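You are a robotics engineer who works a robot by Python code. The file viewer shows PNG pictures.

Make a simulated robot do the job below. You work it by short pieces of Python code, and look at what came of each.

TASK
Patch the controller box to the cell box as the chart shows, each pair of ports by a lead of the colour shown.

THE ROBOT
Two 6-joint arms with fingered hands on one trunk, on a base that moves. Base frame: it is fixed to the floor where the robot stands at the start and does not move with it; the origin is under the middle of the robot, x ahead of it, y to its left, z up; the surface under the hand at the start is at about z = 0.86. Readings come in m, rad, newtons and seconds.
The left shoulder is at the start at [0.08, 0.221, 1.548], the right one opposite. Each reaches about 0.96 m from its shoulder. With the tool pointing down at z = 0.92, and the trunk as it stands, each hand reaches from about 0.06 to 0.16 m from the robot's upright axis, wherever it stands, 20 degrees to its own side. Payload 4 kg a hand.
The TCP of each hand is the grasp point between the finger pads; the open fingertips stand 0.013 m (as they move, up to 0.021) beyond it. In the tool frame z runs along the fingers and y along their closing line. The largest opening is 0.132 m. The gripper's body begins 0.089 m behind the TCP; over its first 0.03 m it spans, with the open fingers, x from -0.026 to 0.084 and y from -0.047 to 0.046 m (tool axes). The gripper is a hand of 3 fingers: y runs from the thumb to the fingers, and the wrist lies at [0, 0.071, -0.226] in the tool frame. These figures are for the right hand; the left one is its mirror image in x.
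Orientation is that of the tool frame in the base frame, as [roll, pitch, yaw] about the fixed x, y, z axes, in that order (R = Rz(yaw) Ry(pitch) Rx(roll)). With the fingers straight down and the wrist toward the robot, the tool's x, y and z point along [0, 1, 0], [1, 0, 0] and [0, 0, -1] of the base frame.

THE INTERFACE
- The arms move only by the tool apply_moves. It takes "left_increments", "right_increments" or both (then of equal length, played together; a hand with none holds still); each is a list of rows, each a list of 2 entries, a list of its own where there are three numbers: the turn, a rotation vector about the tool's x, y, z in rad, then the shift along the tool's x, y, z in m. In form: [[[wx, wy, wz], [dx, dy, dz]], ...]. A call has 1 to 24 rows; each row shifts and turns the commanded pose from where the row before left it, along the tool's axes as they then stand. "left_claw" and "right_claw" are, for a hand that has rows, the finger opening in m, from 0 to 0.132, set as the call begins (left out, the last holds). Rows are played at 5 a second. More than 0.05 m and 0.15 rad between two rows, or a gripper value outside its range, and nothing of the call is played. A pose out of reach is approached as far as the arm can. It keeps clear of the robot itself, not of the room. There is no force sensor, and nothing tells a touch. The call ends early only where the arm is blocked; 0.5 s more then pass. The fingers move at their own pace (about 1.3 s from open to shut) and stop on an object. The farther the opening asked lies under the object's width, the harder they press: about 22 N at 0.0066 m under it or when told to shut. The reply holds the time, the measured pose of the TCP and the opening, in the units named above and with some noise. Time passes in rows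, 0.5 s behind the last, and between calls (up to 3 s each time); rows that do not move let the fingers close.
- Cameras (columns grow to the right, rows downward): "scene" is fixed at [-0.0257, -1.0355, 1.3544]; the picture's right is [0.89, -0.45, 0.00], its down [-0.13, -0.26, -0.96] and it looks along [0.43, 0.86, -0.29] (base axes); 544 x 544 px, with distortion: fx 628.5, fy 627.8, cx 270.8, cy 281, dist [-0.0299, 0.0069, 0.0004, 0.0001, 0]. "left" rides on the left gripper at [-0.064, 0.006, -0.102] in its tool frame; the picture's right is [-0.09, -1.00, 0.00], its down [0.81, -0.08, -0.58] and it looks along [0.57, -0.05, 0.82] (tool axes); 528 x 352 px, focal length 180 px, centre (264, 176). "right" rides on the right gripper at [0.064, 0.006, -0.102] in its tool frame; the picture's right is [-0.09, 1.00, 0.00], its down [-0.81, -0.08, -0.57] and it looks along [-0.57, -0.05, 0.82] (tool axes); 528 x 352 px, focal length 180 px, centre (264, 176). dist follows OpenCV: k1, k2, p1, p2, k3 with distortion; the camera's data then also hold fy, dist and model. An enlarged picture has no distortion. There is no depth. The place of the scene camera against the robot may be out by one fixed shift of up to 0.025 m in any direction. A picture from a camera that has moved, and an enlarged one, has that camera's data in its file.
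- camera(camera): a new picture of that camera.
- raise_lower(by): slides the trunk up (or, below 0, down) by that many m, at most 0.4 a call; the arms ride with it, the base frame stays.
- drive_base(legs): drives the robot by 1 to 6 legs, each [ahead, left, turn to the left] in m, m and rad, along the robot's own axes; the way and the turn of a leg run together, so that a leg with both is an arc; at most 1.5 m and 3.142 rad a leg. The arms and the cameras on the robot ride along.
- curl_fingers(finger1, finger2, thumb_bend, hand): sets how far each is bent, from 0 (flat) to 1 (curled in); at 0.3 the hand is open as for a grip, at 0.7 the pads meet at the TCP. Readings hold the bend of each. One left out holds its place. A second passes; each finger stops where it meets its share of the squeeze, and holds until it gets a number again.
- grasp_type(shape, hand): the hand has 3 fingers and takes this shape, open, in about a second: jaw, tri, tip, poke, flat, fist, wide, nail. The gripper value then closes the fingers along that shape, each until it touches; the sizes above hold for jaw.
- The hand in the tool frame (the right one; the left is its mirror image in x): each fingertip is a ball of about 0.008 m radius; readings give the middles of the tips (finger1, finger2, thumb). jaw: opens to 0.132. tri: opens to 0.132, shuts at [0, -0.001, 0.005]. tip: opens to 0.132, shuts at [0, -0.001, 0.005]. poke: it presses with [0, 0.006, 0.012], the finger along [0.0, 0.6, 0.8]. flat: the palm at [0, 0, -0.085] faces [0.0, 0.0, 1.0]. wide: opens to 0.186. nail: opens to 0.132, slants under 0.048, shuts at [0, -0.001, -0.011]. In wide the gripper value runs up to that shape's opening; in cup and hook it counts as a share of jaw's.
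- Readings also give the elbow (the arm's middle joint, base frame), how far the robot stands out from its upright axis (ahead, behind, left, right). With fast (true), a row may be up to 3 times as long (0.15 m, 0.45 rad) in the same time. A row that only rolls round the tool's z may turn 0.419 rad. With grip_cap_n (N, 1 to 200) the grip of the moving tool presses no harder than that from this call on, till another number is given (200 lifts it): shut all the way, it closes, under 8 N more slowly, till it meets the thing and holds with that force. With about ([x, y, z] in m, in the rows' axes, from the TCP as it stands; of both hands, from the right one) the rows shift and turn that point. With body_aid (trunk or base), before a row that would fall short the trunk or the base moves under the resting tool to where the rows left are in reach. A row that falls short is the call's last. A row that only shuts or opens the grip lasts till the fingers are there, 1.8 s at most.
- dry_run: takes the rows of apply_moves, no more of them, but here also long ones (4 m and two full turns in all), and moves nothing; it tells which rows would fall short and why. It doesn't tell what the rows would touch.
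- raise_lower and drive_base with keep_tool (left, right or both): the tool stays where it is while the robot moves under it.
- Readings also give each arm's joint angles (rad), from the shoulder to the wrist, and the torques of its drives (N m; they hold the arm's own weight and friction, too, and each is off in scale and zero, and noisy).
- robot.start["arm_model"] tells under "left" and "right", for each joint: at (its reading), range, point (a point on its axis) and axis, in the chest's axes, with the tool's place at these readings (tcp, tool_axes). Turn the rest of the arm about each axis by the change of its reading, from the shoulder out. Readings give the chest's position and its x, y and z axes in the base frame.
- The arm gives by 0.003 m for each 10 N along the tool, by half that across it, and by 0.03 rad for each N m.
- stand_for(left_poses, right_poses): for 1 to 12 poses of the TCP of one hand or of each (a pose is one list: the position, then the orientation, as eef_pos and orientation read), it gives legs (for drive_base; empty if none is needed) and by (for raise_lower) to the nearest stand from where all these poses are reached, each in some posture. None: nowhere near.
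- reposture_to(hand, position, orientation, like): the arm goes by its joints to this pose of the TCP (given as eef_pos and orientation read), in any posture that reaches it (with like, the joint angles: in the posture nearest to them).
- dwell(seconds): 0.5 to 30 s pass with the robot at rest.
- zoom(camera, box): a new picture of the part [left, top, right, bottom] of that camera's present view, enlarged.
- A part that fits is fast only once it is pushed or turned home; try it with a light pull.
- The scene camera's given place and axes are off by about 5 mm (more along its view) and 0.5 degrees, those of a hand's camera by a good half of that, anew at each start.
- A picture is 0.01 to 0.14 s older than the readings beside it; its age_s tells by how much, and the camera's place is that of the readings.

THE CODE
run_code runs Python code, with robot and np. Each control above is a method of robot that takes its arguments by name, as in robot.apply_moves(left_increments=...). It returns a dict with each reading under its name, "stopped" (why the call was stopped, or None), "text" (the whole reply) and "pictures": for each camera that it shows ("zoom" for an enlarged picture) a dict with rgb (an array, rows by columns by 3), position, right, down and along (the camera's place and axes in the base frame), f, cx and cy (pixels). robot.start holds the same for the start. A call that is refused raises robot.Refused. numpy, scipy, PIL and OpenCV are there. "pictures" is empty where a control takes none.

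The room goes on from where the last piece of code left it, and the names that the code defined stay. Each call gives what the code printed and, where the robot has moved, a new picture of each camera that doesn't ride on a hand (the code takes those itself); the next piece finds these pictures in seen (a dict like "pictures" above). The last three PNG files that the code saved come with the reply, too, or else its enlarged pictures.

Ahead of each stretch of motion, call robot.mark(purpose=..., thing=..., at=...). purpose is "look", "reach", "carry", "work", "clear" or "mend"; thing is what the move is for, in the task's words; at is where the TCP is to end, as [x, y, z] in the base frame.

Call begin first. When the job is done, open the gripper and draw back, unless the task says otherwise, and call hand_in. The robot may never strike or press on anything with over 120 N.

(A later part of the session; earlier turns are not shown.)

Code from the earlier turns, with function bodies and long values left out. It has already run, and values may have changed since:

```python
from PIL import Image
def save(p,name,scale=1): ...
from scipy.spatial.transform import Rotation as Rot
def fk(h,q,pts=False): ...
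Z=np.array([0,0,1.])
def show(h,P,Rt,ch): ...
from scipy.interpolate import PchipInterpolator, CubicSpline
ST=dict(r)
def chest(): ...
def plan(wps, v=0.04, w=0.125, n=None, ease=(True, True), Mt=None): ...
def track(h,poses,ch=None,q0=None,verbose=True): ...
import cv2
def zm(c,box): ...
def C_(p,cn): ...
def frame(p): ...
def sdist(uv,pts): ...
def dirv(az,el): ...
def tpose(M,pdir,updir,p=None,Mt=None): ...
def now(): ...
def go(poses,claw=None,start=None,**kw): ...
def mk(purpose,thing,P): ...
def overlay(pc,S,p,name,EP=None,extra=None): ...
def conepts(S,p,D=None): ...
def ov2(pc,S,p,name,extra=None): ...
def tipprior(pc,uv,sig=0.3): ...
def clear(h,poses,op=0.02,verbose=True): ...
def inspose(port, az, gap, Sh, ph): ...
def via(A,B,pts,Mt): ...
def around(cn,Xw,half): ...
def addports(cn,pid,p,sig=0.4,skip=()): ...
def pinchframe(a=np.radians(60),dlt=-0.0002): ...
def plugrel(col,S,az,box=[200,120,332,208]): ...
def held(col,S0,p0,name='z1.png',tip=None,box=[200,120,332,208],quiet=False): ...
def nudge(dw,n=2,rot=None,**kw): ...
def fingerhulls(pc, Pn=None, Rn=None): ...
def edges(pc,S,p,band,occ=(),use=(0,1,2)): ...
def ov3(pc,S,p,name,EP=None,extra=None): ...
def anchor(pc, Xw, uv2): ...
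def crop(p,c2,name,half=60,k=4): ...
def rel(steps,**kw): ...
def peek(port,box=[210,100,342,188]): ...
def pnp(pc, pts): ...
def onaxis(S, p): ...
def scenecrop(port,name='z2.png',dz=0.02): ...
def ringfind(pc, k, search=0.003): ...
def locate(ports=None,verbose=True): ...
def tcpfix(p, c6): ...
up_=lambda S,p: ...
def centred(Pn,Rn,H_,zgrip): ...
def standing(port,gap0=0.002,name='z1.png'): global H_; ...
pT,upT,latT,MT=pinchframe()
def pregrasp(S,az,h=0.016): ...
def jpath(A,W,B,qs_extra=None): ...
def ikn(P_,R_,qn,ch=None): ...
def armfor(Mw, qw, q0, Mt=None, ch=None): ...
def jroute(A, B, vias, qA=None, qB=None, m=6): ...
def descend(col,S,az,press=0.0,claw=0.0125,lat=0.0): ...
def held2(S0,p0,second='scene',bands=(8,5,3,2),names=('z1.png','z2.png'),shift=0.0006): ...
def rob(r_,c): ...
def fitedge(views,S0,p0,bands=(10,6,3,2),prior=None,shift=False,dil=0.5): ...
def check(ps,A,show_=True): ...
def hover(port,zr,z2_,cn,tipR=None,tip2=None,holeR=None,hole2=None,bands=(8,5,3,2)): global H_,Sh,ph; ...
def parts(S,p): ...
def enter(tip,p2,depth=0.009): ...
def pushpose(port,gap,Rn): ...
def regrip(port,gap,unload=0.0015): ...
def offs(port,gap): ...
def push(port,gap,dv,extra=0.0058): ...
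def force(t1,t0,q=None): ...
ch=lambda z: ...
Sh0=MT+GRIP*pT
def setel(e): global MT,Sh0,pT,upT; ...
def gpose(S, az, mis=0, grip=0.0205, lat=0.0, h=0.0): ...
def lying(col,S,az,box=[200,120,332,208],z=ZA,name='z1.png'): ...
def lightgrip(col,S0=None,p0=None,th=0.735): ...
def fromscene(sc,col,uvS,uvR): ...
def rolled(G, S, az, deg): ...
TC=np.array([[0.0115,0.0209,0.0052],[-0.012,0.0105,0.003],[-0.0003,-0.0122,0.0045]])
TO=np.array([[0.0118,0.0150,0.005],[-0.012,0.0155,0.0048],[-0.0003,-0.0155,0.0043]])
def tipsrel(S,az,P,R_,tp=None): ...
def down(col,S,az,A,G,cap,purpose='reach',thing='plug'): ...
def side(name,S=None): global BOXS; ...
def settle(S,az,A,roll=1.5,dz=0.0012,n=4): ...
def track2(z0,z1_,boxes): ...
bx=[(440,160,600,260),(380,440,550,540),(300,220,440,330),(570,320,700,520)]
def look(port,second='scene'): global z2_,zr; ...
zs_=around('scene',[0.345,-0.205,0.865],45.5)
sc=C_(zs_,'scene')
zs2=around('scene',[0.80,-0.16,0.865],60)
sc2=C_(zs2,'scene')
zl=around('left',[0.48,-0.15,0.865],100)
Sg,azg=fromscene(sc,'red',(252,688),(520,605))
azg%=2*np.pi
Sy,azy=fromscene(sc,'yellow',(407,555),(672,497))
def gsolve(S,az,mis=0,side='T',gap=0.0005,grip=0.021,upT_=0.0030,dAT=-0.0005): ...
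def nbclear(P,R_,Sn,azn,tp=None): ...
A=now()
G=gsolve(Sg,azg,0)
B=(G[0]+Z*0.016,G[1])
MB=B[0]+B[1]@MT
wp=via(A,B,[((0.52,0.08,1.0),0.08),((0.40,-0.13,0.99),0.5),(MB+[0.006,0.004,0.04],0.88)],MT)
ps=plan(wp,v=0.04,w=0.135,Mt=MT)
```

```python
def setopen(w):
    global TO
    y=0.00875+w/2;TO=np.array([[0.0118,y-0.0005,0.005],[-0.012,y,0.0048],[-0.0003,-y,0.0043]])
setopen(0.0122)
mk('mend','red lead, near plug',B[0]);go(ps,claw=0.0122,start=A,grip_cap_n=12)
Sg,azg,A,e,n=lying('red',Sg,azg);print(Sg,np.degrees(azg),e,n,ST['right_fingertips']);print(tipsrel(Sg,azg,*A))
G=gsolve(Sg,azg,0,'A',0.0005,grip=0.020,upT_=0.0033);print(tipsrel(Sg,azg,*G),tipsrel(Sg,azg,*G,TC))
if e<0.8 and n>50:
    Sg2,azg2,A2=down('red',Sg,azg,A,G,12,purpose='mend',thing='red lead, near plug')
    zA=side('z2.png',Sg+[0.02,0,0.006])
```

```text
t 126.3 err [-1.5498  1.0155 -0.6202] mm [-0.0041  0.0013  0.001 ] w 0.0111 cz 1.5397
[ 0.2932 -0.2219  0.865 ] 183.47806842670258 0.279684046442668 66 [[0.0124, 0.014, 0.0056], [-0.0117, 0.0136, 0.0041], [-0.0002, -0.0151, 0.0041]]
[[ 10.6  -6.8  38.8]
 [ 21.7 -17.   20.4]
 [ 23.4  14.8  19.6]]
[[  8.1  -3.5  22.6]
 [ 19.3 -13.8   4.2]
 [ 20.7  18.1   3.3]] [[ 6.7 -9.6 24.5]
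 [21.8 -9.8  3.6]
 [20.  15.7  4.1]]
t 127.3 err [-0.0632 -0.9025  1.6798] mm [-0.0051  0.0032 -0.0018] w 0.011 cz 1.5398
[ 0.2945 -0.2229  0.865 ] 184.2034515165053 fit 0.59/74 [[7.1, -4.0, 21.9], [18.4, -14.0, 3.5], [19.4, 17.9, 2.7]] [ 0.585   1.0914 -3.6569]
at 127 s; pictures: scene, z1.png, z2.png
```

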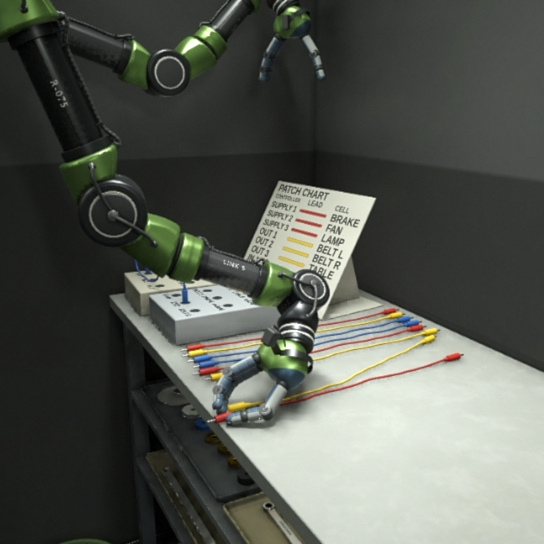

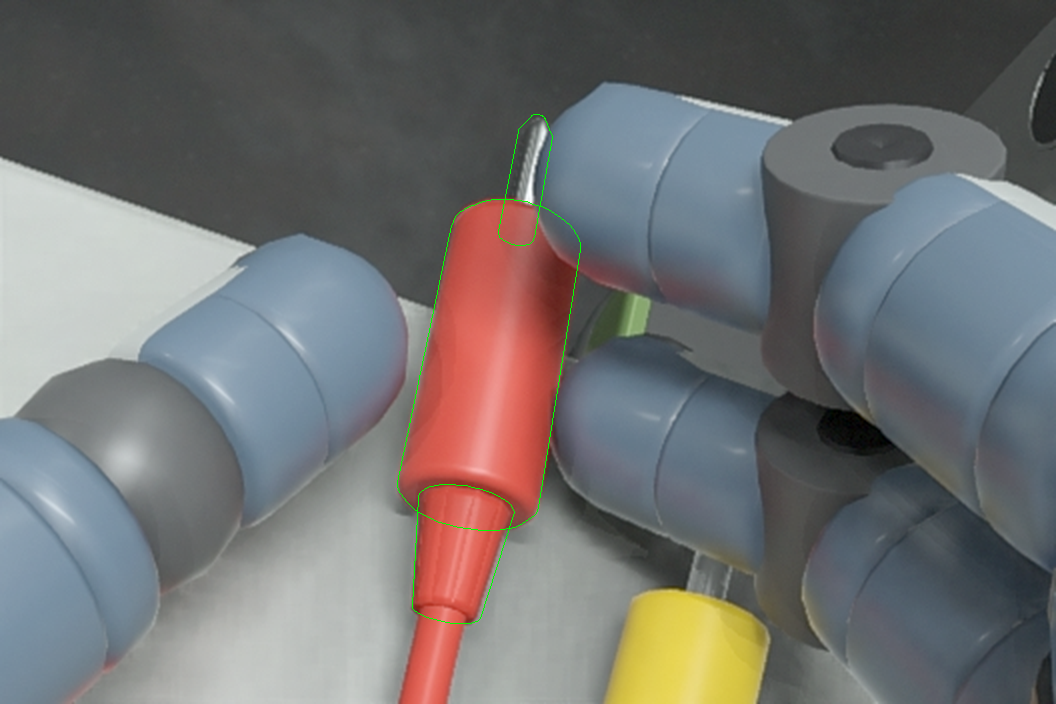

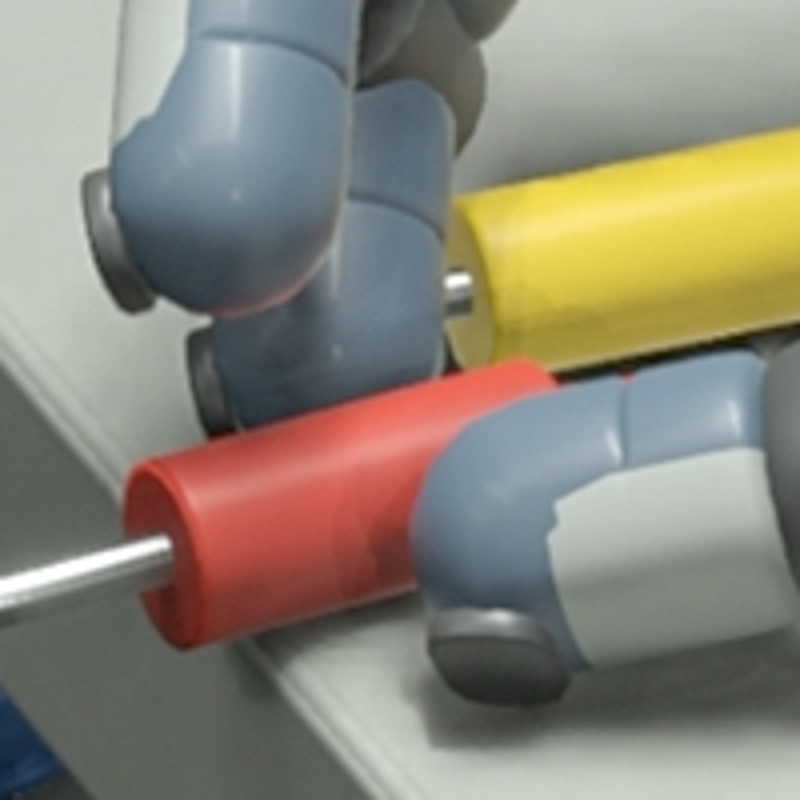

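```python
Pn,Rn=A2
Sh,ph,zr=lightgrip('red',Rn.T@(Sg2-Pn),Rn.T@dirv(azg2,0),th=0.725);z0=zr
Sg3,azg3,A3,e,n=lying('red',Sg2,azg2,name=None);print(tipsrel(Sg3,azg3,*A3,ST['right_fingertips']).tolist())
zB=side('z3.png')
U=(A3[0]+[0.004,-0.004,0.012],A3[1]);mk('mend','red lead, near plug',U[0])
go([(A3[0]+Z*0.005,A3[1]),U],start=A3);zF=side('z2.png');print(ST['right_fingertips'])
S1,p1,z1_=held('red',Sh,ph);print(track2(z0,z1_,bx))
```

```text
128.4 [[0.012, 0.0208, 0.0051], [-0.0116, 0.0096, 0.0023], [-0.0002, -0.0114, 0.0052]] [0.62, 0.7, 0.7] [1.05, 10.36, -1.23, 5.4, -0.1, 0.02, 0.21]
S [0.0009 0.0053 0.0203] p [0.4298 0.3199 0.8443] fit 0.41/56 d 1.3 grip at 18.6/19.2 dist T 12.8 A 11.4
[[4.5, -9.9, 23.7], [20.3, -11.2, 2.8], [19.8, 12.9, 3.0]]
t 129.3 err [ 1.0195 -2.0106  0.9519] mm [-0.0004  0.0022  0.0016] w 0.0192 cz 1.5397
[[0.012, 0.0208, 0.0051], [-0.012, 0.009, 0.0031], [-0.0002, -0.0114, 0.0052]]
S [0.0005 0.0052 0.0202] p [0.4197 0.3436 0.8401] fit 0.39/56 d 1.1 grip at 18.6/18.3 dist T 12.5 A 11.3
[(0, 5, 1.0), (-7, 2, 0.99), (-2, 2, 0.99), (0, 2, 0.98)]
at 129 s; pictures: scene, z3.png, z2.png, z1.png
```

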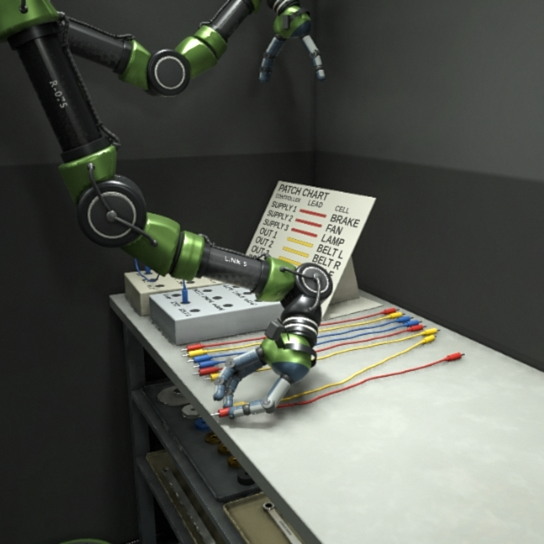

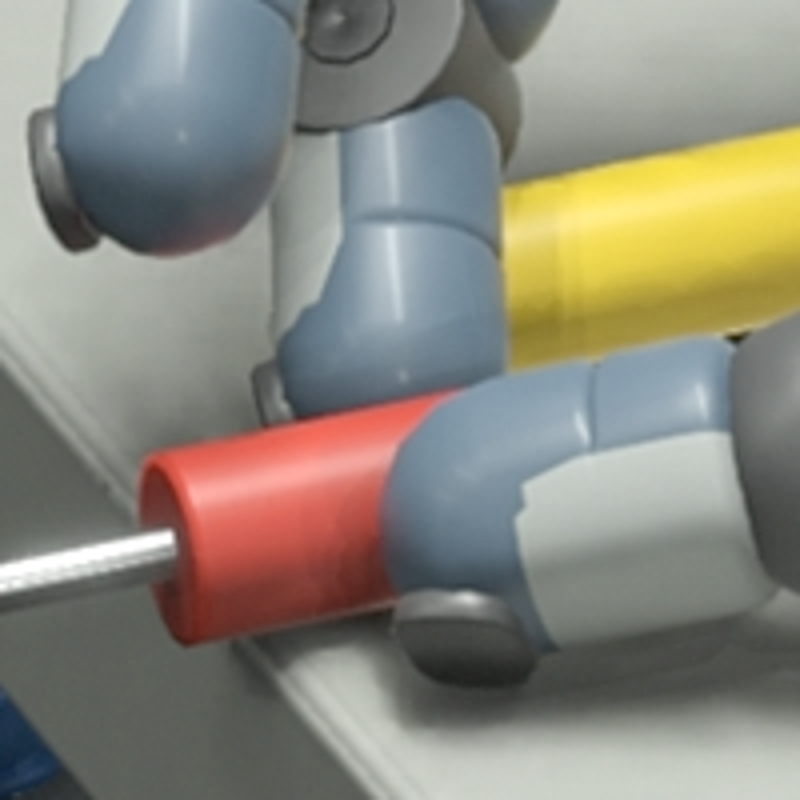

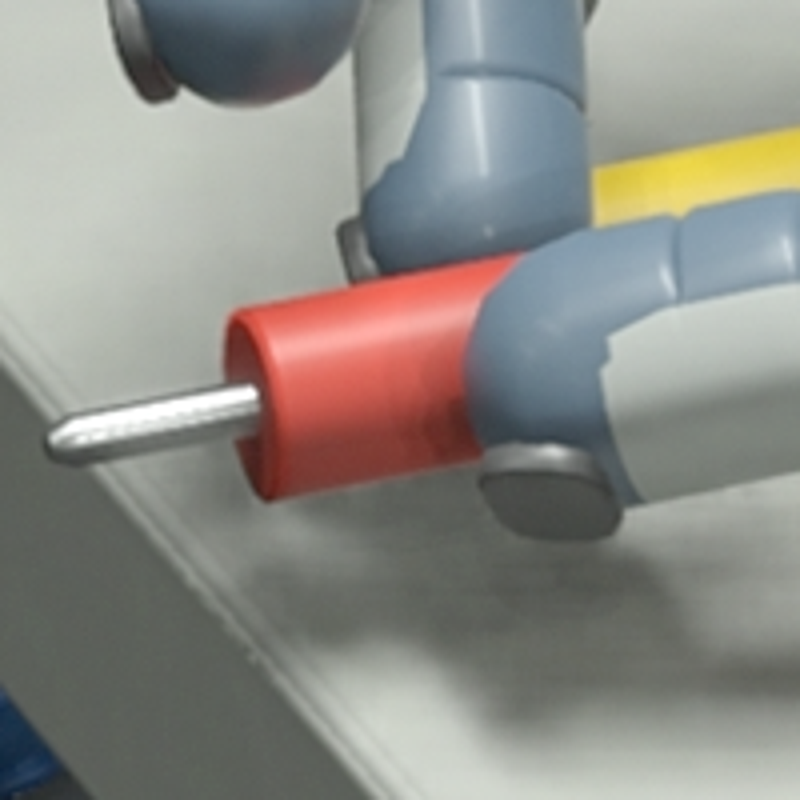

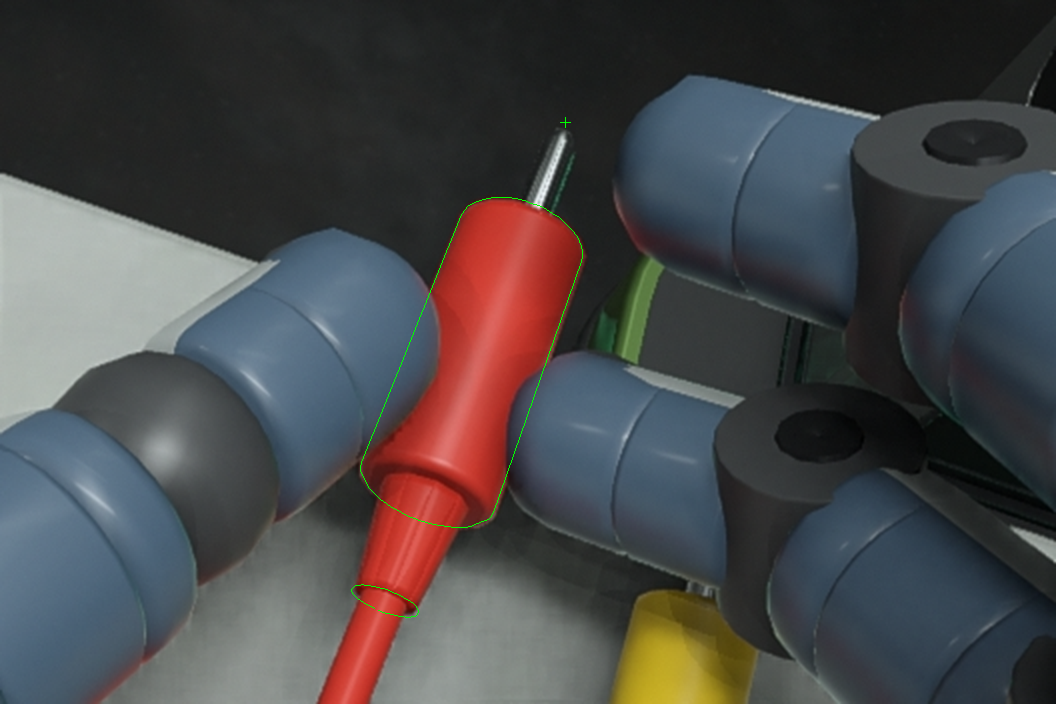

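```python
def aim(M,az,pitch,ph_=None,roll=0):
    p=dirv(np.radians(az),-np.radians(pitch));up=dirv(np.radians(az),np.radians(90-pitch))
    if roll: up=Rot.from_rotvec(p*np.radians(roll)).apply(up)
    return tpose(np.array(M),p,up,p=ph if ph_ is None else ph_)
Sh,ph=S1,p1;A=now();B1=aim((0.318,-0.27,0.891),184,25)
ps=plan([A,B1],v=0.02,w=0.125,Mt=MT);ok=check(ps,A)
mk('mend','red lead, near plug',B1[0]);go(ps,start=A)
S2,p2,z2_=held('red',Sh,ph);print(track2(z1_,z2_,bx),ST['right_fingertips'],'pivot',np.degrees(np.arcsin(p2@upT)-np.arcsin(ph@upT)))
zs_=around('scene',B1[0]+[0.05,0,0],80);save(zs_,'z2.png',2)
```

```text
right 6 rows; far: [] min margin 0.38 max step 0.15 end q [ 0.38 -0.09  0.    1.58 -0.73 -1.33 -2.62]
right clear {'table': (0.011, 0, 2), 'back': (0.363, 0, 10), 'left': (0.615, 0, 10), 'cell': (0.227, 0, 10), 'ctrl': (0.411, 0, 10), 'chart': (0.298, 0, 10)}
every row is in reach
t 130.9 err [-0.3905 -1.1579  1.2902] mm [ 0.0013  0.0082 -0.0027] w 0.0193 cz 1.5397
S [0.0005 0.0054 0.0201] p [0.4258 0.3563 0.8317] fit 0.18/57 d 1.3 grip at 18.7/18.2 dist T 12.5 A 11.3
[(2, 0, 0.98), (-4, 3, 0.98), (2, 7, 0.83), (10, 8, 0.62)] [[0.012, 0.0208, 0.0051], [-0.012, 0.009, 0.0031], [-0.0002, -0.0114, 0.0052]] pivot 0.7685102079003614
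at 131 s; pictures: scene, z1.png, z2.png
```

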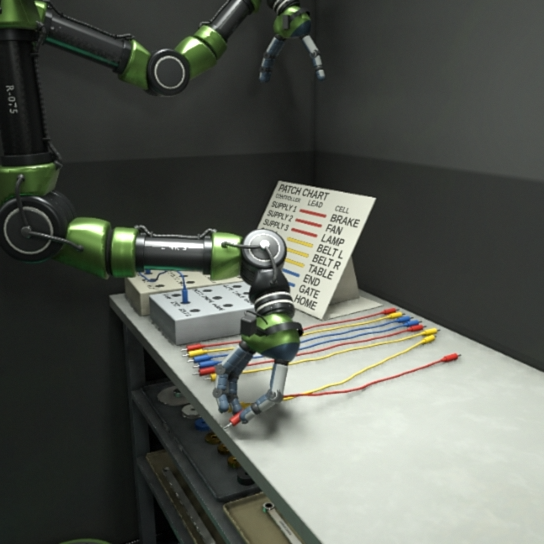

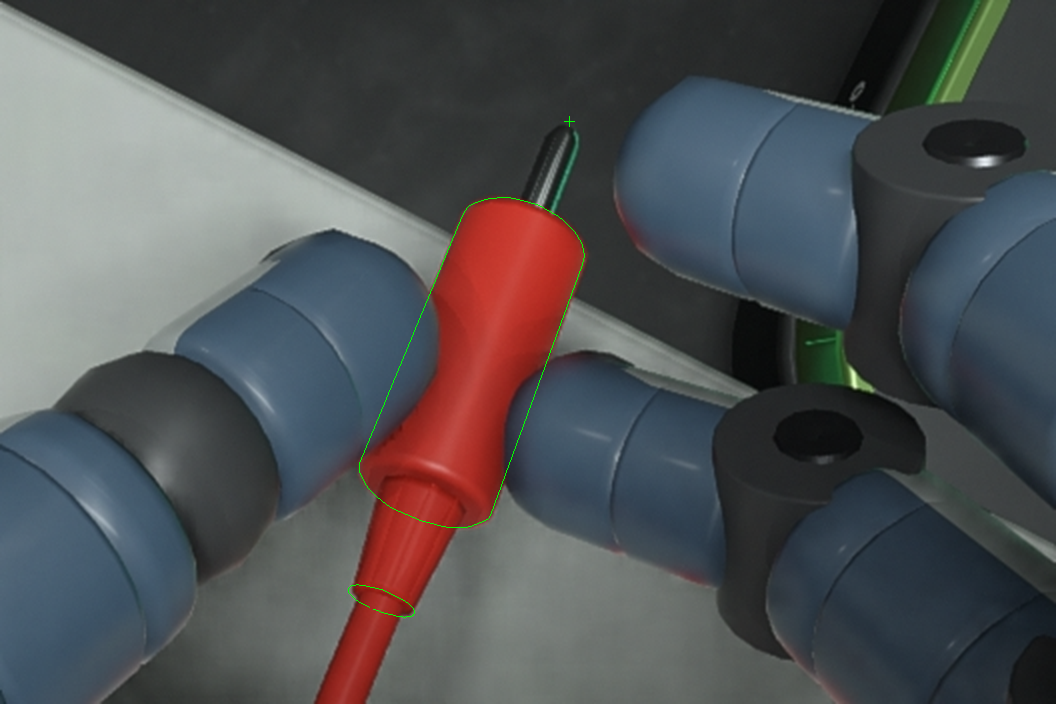

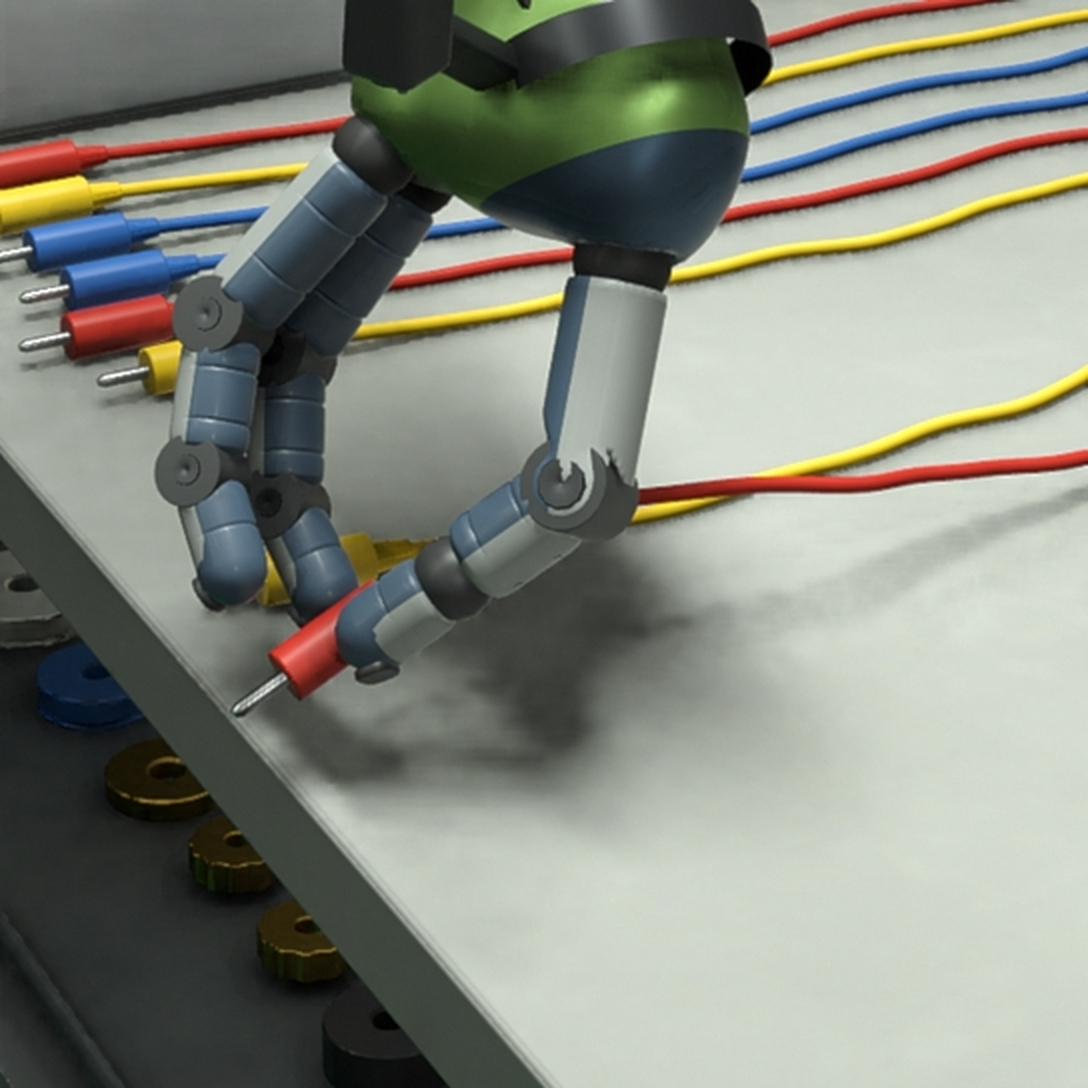

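```python
A=now();B2=aim((0.324,-0.32,0.897),190,50)
ps=plan([A,B2],v=0.02,w=0.125,Mt=MT);ok=check(ps,A)
mk('mend','red lead, near plug',B2[0]);go(ps,start=A)
S3,p3,z3_=held('red',S2,p2);print(track2(z2_,z3_,bx),ST['right_fingertips'],'pivot',np.degrees(np.arcsin(p3@upT)-np.arcsin(ph@upT)))
zs_=around('scene',B2[0]+[0.13,0.04,0],130);save(zs_,'z2.png',2)
```

```text
right 6 rows; far: [] min margin 0.14 max step 0.12 end q [ 0.7  -0.25  0.    1.79 -0.37 -0.85 -2.86]
right clear {'table': (0.025, 0, 1), 'back': (0.458, 0, 10), 'left': (0.641, 0, 10), 'cell': (0.283, 0, 10), 'ctrl': (0.457, 0, 10), 'chart': (0.403, 0, 10)}
every row is in reach
t 132.6 err [-1.1299  0.5249  0.9735] mm [-0.0028  0.0009 -0.0068] w 0.0193 cz 1.5397
S [-0.0002  0.0055  0.0218] p [0.4283 0.3646 0.8268] fit 0.23/55 d 2.8 grip at 19.8/19.2 dist T 12.9 A 11.5
[(1, 0, 0.97), (-2, 0, 0.97), (0, 4, 0.93), (-2, 0, 0.8)] [[0.012, 0.0208, 0.0051], [-0.012, 0.009, 0.0031], [-0.0002, -0.0114, 0.0052]] pivot 1.1915868202658695
at 133 s; pictures: scene, z1.png, z2.png
```

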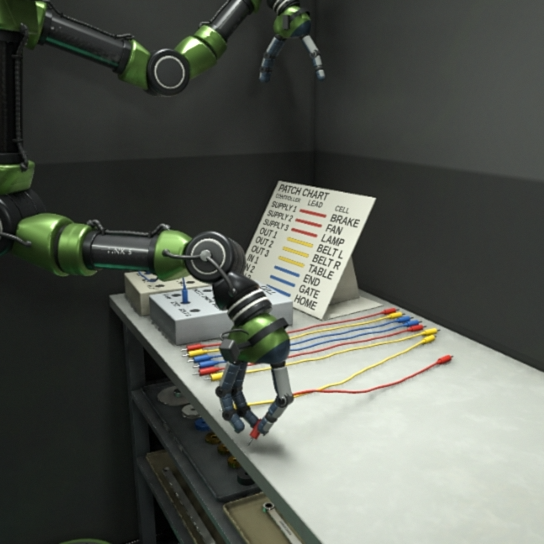

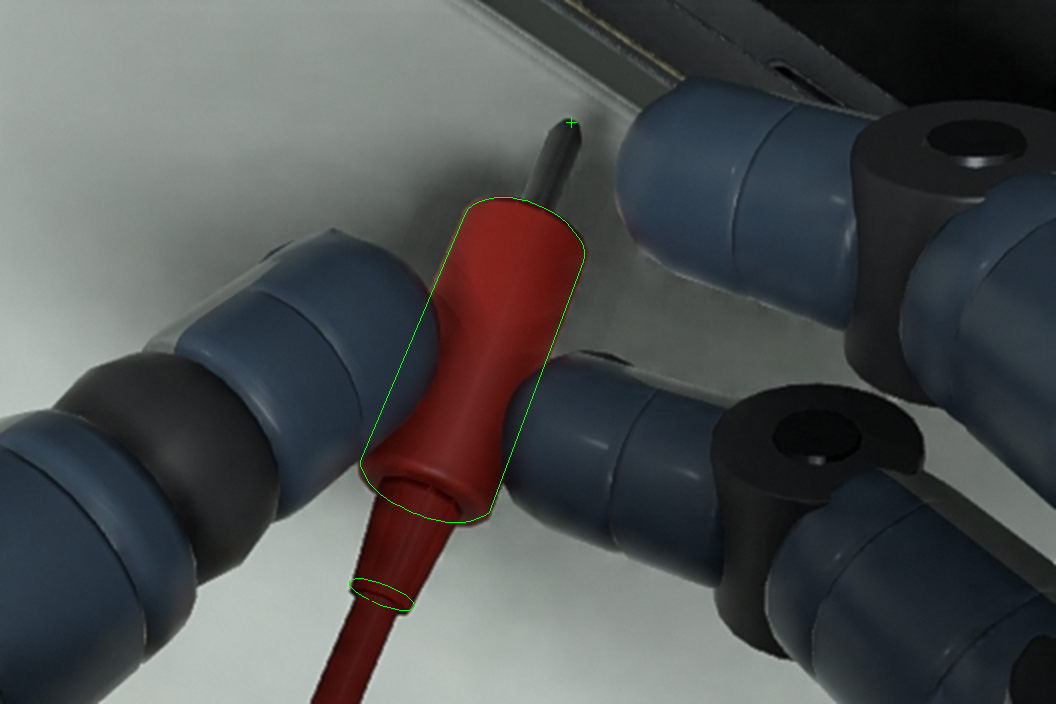

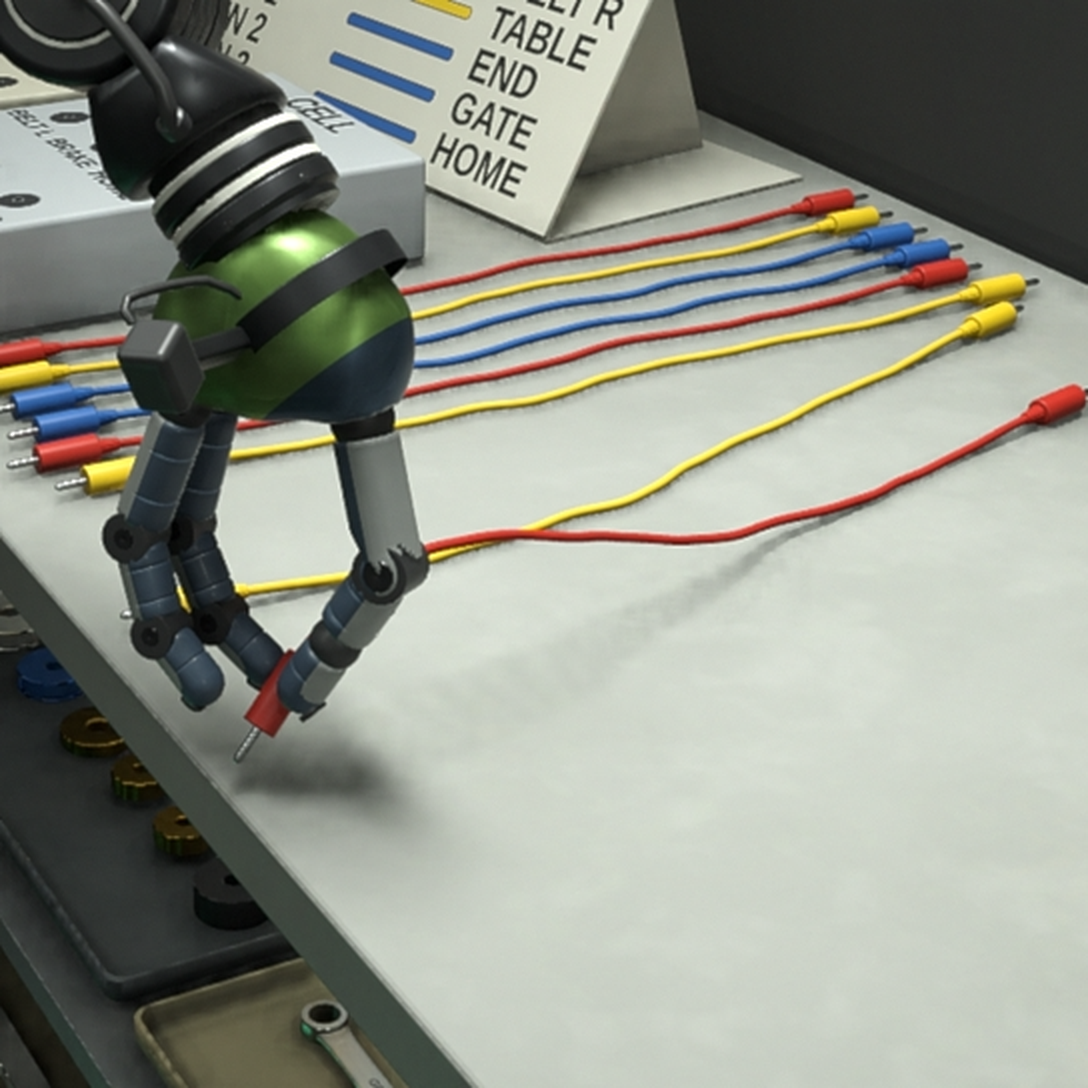

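```python
from scipy.interpolate import CubicSpline
def swing(qs,verbose=False,dt=0.2):
    # time integral of the centrifugal acceleration at the pinch, in plug axes (along, up, lateral), m/s
    qs=np.array(qs);t=np.arange(len(qs))*dt;f=PchipInterpolator(t,qs);df=f.derivative();tot=np.zeros(3);out=[];h=0.05
    pos=lambda q:(lambda pr:pr[0]+pr[1]@MT)(fk('right',q))
    for i in range(len(qs)-1):
        for t_ in t[i]+np.arange(h/2,dt,h):
            q,v=f(t_),df(t_);e=0.02;a=(pos(q+e*v)-2*pos(q)+pos(q-e*v))/e**2;a=fk('right',q)[1].T@a
            tot=tot-h*np.array([a@pT,a@upT,a@latT])
        out.append(tot.copy())
    if verbose: print(np.round(np.array(out)[:,1],3))
    return np.array(out)
def qsof(ps,A,q0=None):
    q0=ikn(*A,np.array(ST['right_joint angles'] if q0 is None else q0));return [q0]+[x[0] for x in track('right',ps,q0=q0,verbose=False)]
qy=[[0.08,0.19,0,1.22,-0.59,-1.89,-2.22],[0.1,0.1,0,1.44,-0.6,-1.87,-2.27],[0.14,0.03,0,1.61,-0.59,-1.82,-2.32],[0.18,-0.04,0,1.75,-0.56,-1.75,-2.36],[0.24,-0.09,0,1.87,-0.52,-1.67,-2.41],[0.32,-0.14,0,1.99,-0.46,-1.58,-2.47],[0.43,-0.17,0,2.08,-0.37,-1.5,-2.56],[0.55,-0.18,0,2.15,-0.24,-1.42,-2.67]]
print('yellow');print(np.round(swing([[0.08,0.36,0,0.8,-0.58,-1.78,-2.1],[0.08,0.28,0,0.99,-0.58,-1.86,-2.15]]+qy),3))
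Ar=aim((0.359,-0.236,0.877),184,0,pT);Br=inspose('LAMP',-160,0.015,Sh0,pT)
pr_=plan(via(Ar,Br,[((0.340,-0.238,0.925),0.12),((0.335,-0.21,0.995),0.38),((0.43,-0.055,1.035),0.72),((0.527,0.085,1.005),0.96)],MT),v=0.035,w=0.125,Mt=MT)
print('red');sw=swing(qsof(pr_,Ar,[0.23,0.36,0,0.78,-0.85,-1.61,-2.45]))
for (p_,r_),s_ in zip(pr_,sw): print(np.round(p_+r_@MT,3),np.round(s_,3))
print('test1',swing(qsof(plan([U,B1],v=0.02,w=0.125,Mt=MT),U,[0.23,0.2,0,1,-0.8,-1.6,-2.5]))[-1],'test2',swing(qsof(ps,A,[0.38,-0.09,0,1.58,-0.73,-1.33,-2.62]))[-1])
```

```text
yellow
[[-0.02  -0.022 -0.001]
 [-0.046 -0.06   0.001]
 [-0.058 -0.103  0.003]
 [-0.059 -0.133  0.002]
 [-0.05  -0.157 -0.003]
 [-0.042 -0.18  -0.004]
 [-0.03  -0.205 -0.007]
 [-0.022 -0.227 -0.004]
 [-0.008 -0.253  0.006]]
red
[ 0.354 -0.237  0.887] [-0.016 -0.02  -0.006]
[ 0.344 -0.238  0.91 ] [-0.052 -0.073 -0.021]
[ 0.339 -0.237  0.935] [-0.072 -0.12  -0.032]
[ 0.337 -0.232  0.959] [-0.077 -0.15  -0.039]
[ 0.335 -0.222  0.979] [-0.074 -0.175 -0.046]
[ 0.335 -0.211  0.994] [-0.064 -0.195 -0.052]
[ 0.342 -0.19   1.007] [-0.056 -0.214 -0.059]
[ 0.358 -0.162  1.017] [-0.057 -0.228 -0.07 ]
[ 0.376 -0.135  1.025] [-0.059 -0.239 -0.082]
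[ 0.394 -0.107  1.03 ] [-0.06  -0.248 -0.095]
[ 0.413 -0.08   1.034] [-0.06  -0.257 -0.11 ]
[ 0.432 -0.052  1.035] [-0.057 -0.266 -0.126]
[ 0.451 -0.025  1.033] [-0.055 -0.273 -0.143]
[0.471 0.001 1.029] [-0.053 -0.28  -0.161]
[0.491 0.027 1.024] [-0.05  -0.287 -0.179]
[0.51  0.053 1.016] [-0.047 -0.296 -0.199]
[0.525 0.081 1.007] [-0.043 -0.307 -0.222]
[0.536 0.107 0.991] [-0.039 -0.316 -0.237]
[0.541 0.125 0.975] [-0.037 -0.323 -0.243]
[0.544 0.133 0.967] [-0.036 -0.325 -0.245]
test1 [ 0.0208 -0.0975 -0.0084] test2 [ 0.0548 -0.062   0.0211]
at 133 s; pictures: none, as the robot has not moved
```

```python
def chroma(z):
    a=z['rgb'].astype(np.float32);return a[...,0]/(a.sum(2)+6)
def cont(z,th=0.5):
    c=cv2.resize(chroma(z),None,fx=4,fy=4,interpolation=cv2.INTER_CUBIC);m=(c>th).astype(np.uint8)
    cs,_=cv2.findContours(m,cv2.RETR_EXTERNAL,cv2.CHAIN_APPROX_NONE);return max(cs,key=len)
im=cv2.resize((np.clip(z3_['rgb']/255.,0,1)**0.6*255).astype(np.uint8),None,fx=4,fy=4,interpolation=cv2.INTER_CUBIC)
for z_,c in[(z1_,(0,255,0)),(z2_,(255,255,0)),(z3_,(0,255,255))]: cv2.drawContours(im,[cont(z_)],-1,c,1)
Image.fromarray(im[180:1330,600:1300]).save('z1.png')
T=[cv2.resize((np.clip(z_['rgb']/255.,0,1)**0.5*255).astype(np.uint8),None,fx=4,fy=4,interpolation=cv2.INTER_CUBIC)[180:1330,660:1220] for z_ in(z1_,z2_,z3_)]
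Image.fromarray(np.hstack(T)).save('z2.png')
zs_=around('scene',B2[0],45.5);save(zs_,'z3.png',2)
```

```text
at 133 s; pictures: z1.png, z2.png, z3.png
```

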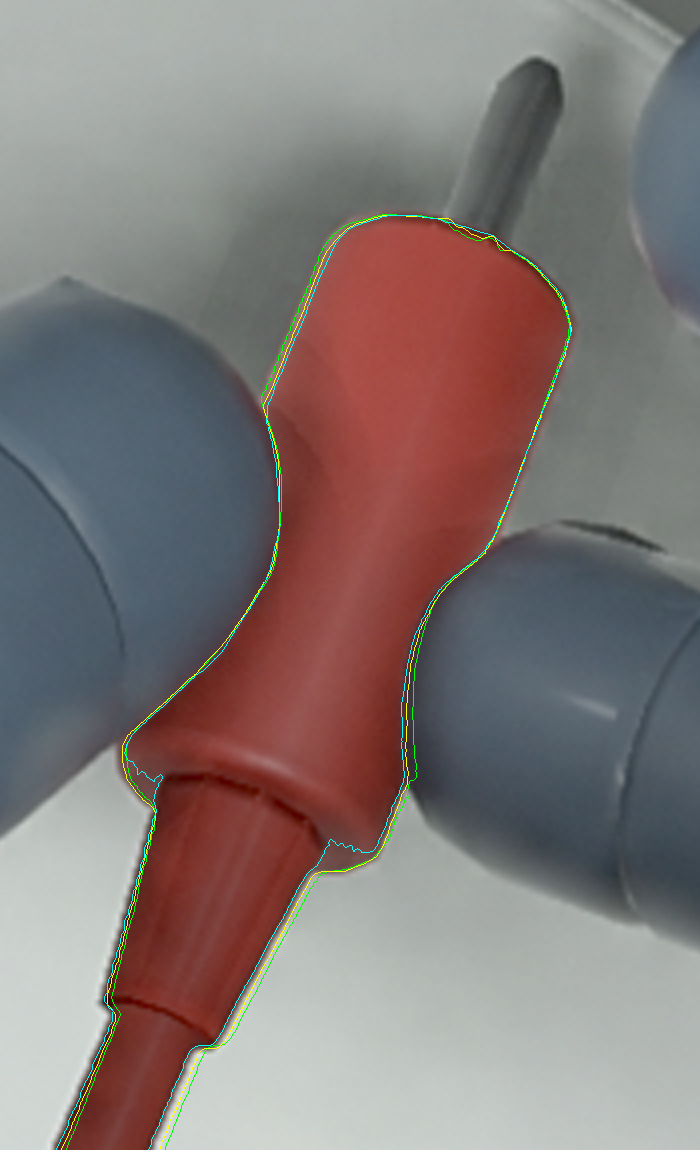

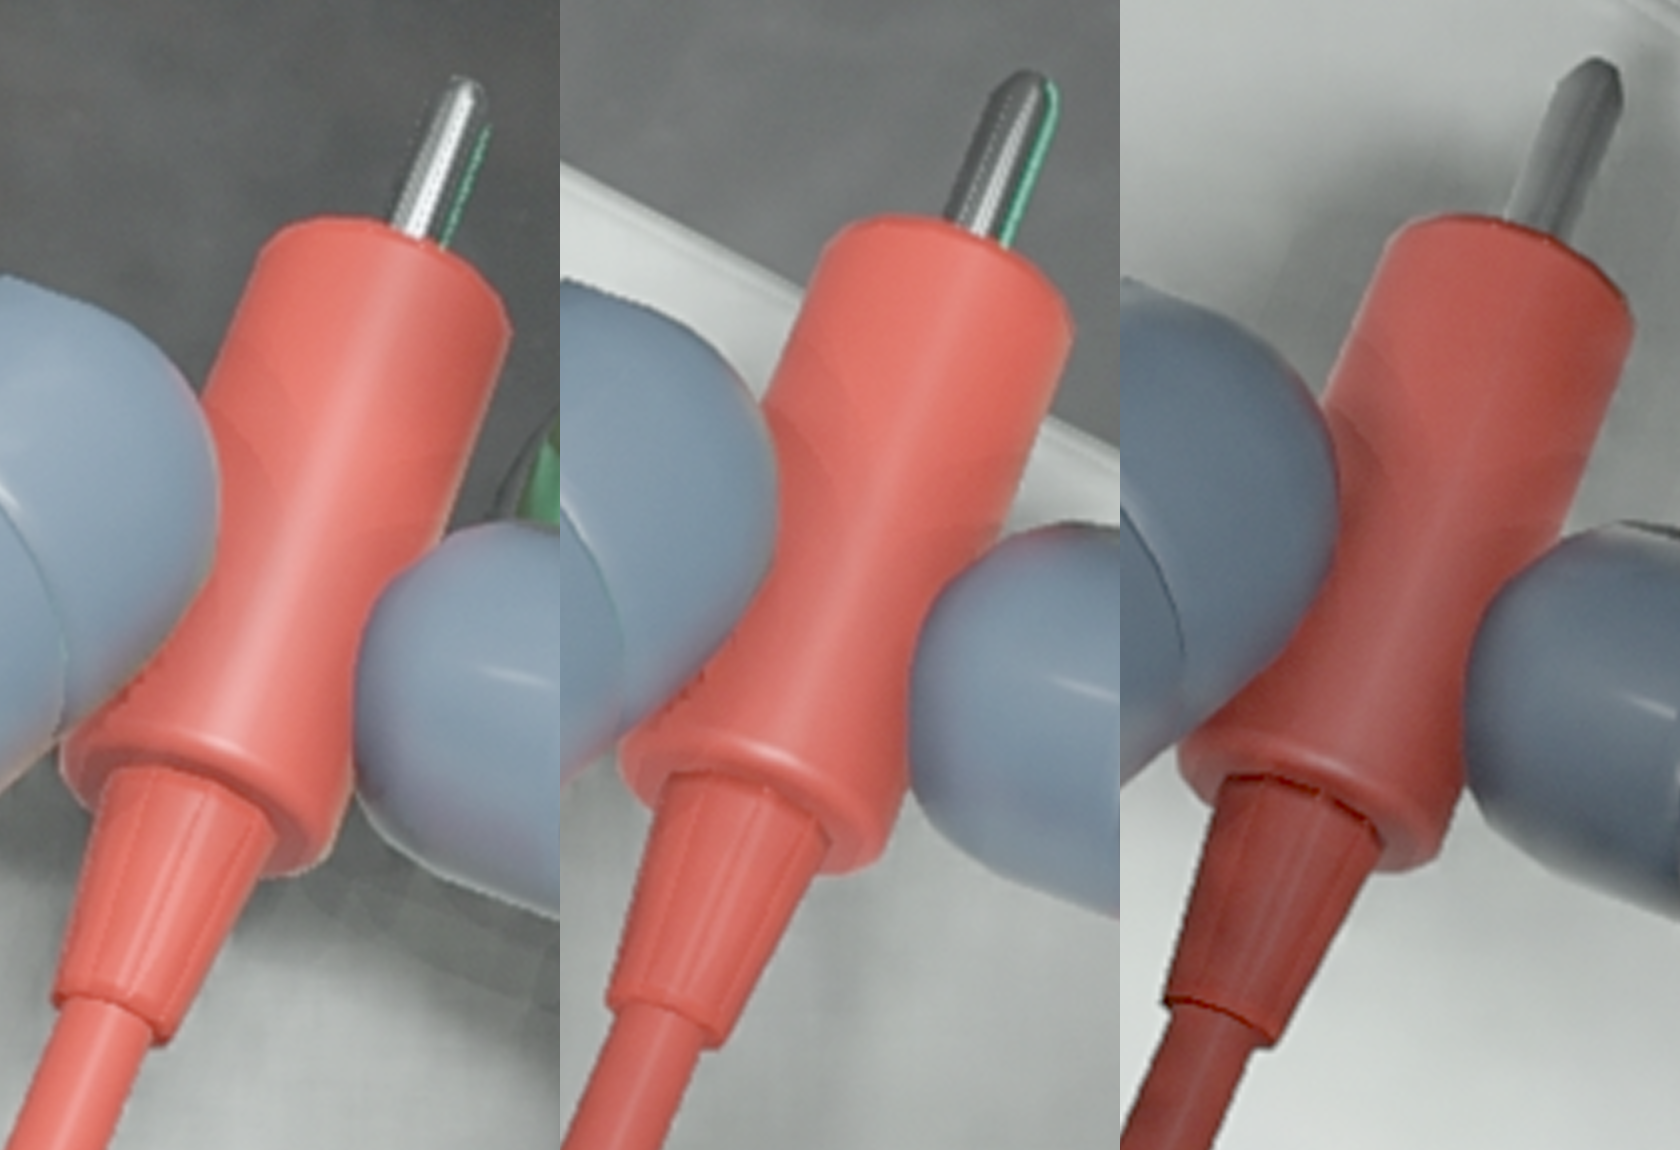

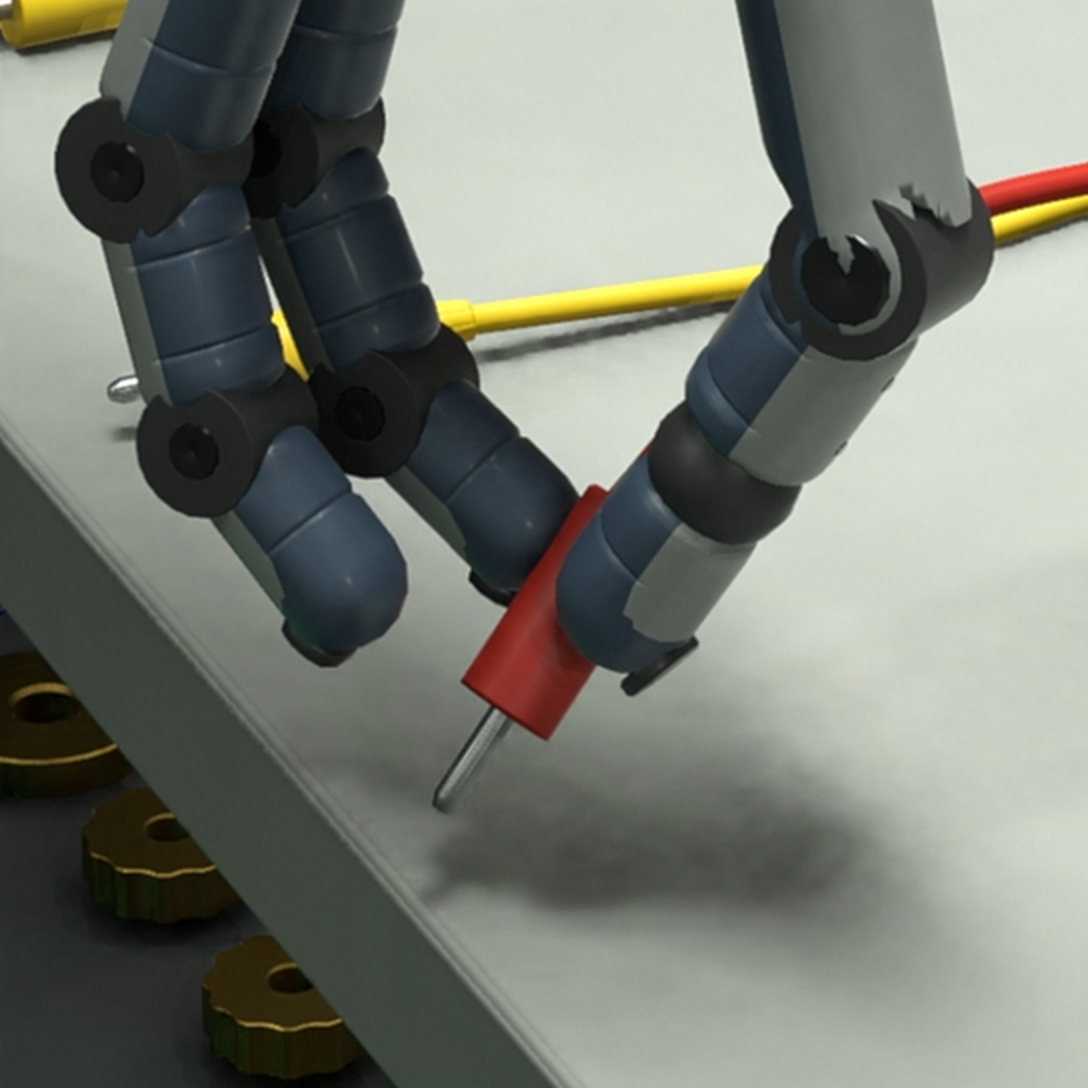

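```python
Sh,ph=(S2+S3)/2,p3
A=now();port='LAMP';B=inspose(port,-160,0.015,Sh,ph)
wp=via(A,B,[((0.372,-0.22,0.94),0.35),((0.415,-0.05,0.965),0.7),((0.485,0.065,0.978),0.92)],MT)
ps=plan(wp,v=0.024,w=0.06,Mt=MT);ok=check(ps,A);sw=swing(qsof(ps,A))
for (p_,r_),s_ in zip(ps,sw): print(np.round(p_+r_@MT,3),np.round(r_@ph,2),np.round(s_,3))
def cmp3(zs,name='z2.png'):
    T=[cv2.resize((np.clip(z_['rgb']/255.,0,1)**0.5*255).astype(np.uint8),None,fx=3,fy=3,interpolation=cv2.INTER_CUBIC)[100:1000,480:930] for z_ in zs]
    Image.fromarray(np.hstack(T)).save(name)
if ok:
    mk('carry','red lead, first plug to LAMP',B[0]);go(ps[:8],start=A)
    z4_=zm('right',[200,120,332,208]);cmp3([z1_,z3_,z4_]);print(track2(z3_,z4_,bx),ST['right_fingertips'])
```

```text
right 24 rows; far: [] min margin 0.18 max step 0.12 end q [-0.64 -0.05  0.    1.62 -1.12 -1.16 -1.28]
right clear {'table': (0.032, 0, 1), 'back': (0.348, 23, 2), 'left': (0.293, 23, 10), 'cell': (0.023, 23, 0), 'ctrl': (0.144, 23, 1), 'chart': (0.152, 23, 2)}
right hand would fall short: row 7, 8, 9, 10, 11, 12, 13, 14, 15, 16, 17, 18, 19 (row 7: the arm would meet the robot's body; short by 0.019 m and 0.035 rad; another posture of the arm reaches the last pose; with body_aid the robot looks for a place from which the rows are in reach)
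[ 0.328 -0.312  0.901] [-0.64 -0.09 -0.76] [ 0.    -0.001 -0.   ]
[ 0.336 -0.298  0.909] [-0.61 -0.09 -0.79] [ 0.    -0.004 -0.002]
[ 0.346 -0.279  0.919] [-0.57 -0.09 -0.82] [ 0.001 -0.011 -0.005]
[ 0.356 -0.259  0.927] [-0.53 -0.09 -0.84] [ 0.001 -0.017 -0.008]
[ 0.365 -0.239  0.935] [-0.48 -0.08 -0.87] [ 0.002 -0.024 -0.01 ]
[ 0.373 -0.217  0.941] [-0.44 -0.08 -0.89] [ 0.003 -0.031 -0.012]
[ 0.38  -0.195  0.945] [-0.41 -0.08 -0.91] [ 0.004 -0.038 -0.011]
[ 0.385 -0.172  0.949] [-0.38 -0.07 -0.92] [ 0.005 -0.045 -0.01 ]
[ 0.39  -0.15   0.953] [-0.35 -0.07 -0.93] [ 0.007 -0.051 -0.007]
[ 0.395 -0.127  0.956] [-0.32 -0.06 -0.95] [ 0.01  -0.057 -0.005]
[ 0.4   -0.104  0.959] [-0.29 -0.06 -0.96] [ 0.014 -0.063 -0.003]
[ 0.405 -0.081  0.961] [-0.26 -0.05 -0.97] [ 0.019 -0.067 -0.003]
[ 0.412 -0.059  0.964] [-0.22 -0.05 -0.97] [ 0.024 -0.071 -0.006]
[ 0.42  -0.037  0.967] [-0.19 -0.04 -0.98] [ 0.03  -0.075 -0.012]
[ 0.431 -0.016  0.97 ] [-0.17 -0.04 -0.99] [ 0.035 -0.078 -0.02 ]
[0.443 0.004 0.973] [-0.14 -0.03 -0.99] [ 0.04  -0.081 -0.027]
[0.455 0.023 0.975] [-0.11 -0.03 -0.99] [ 0.045 -0.084 -0.035]
[0.469 0.042 0.977] [-0.09 -0.02 -1.  ] [ 0.051 -0.086 -0.041]
[0.482 0.061 0.978] [-0.06 -0.01 -1.  ] [ 0.056 -0.088 -0.047]
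[0.496 0.08  0.977] [-0.04 -0.01 -1.  ] [ 0.062 -0.089 -0.052]
[0.511 0.098 0.975] [-0.03 -0.01 -1.  ] [ 0.069 -0.09  -0.056]
[0.526 0.116 0.971] [-0.02 -0.   -1.  ] [ 0.075 -0.092 -0.059]
[0.537 0.129 0.968] [-0. -0. -1.] [ 0.079 -0.093 -0.06 ]
[0.543 0.134 0.966] [ 0.  0. -1.] [ 0.079 -0.093 -0.061]
at 133 s; pictures: scene, 619_zoom.png
```

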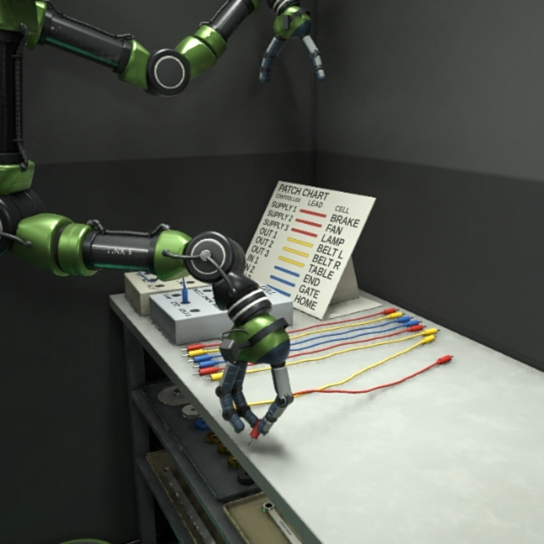

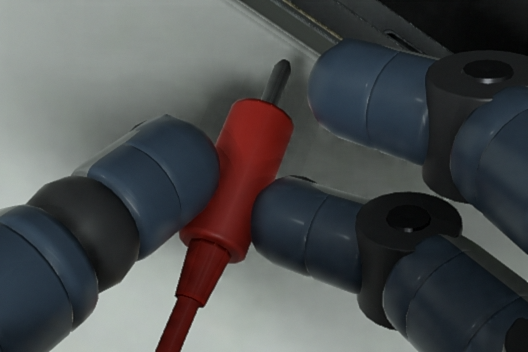

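```python
wp=via(A,B,[((0.385,-0.22,0.94),0.1),((0.44,-0.06,0.965),0.35),((0.50,0.06,0.978),0.78)],MT)
ps=plan(wp,v=0.024,w=0.06,Mt=MT);ok=check(ps,A);sw=swing(qsof(ps,A));print(sw[-1])
if ok:
    mk('carry','red lead, first plug to LAMP',B[0]);go(ps[:9],start=A)
    z4_=zm('right',[200,120,332,208]);cmp3([z1_,z3_,z4_]);print(track2(z3_,z4_,bx),ST['right_fingertips'])
```

```text
right 24 rows; far: [] min margin 0.19 max step 0.08 end q [-0.64 -0.05  0.    1.62 -1.12 -1.16 -1.28]
right clear {'table': (0.032, 0, 1), 'back': (0.348, 23, 2), 'left': (0.293, 23, 10), 'cell': (0.023, 23, 0), 'ctrl': (0.144, 23, 1), 'chart': (0.152, 23, 2)}
every row is in reach
[ 0.0118 -0.0994 -0.1001]
t 135.1 err [-2.5509  0.0554  1.0491] mm [ 0.0016 -0.0013  0.0058] w 0.0193 cz 1.5397
[(-1, 5, 0.98), (-1, 0, 0.99), (3, 5, 0.87), (-1, 1, 0.93)] [[0.012, 0.0208, 0.0051], [-0.012, 0.009, 0.0031], [-0.0002, -0.0114, 0.0052]]
at 135 s; pictures: scene, z2.png
```

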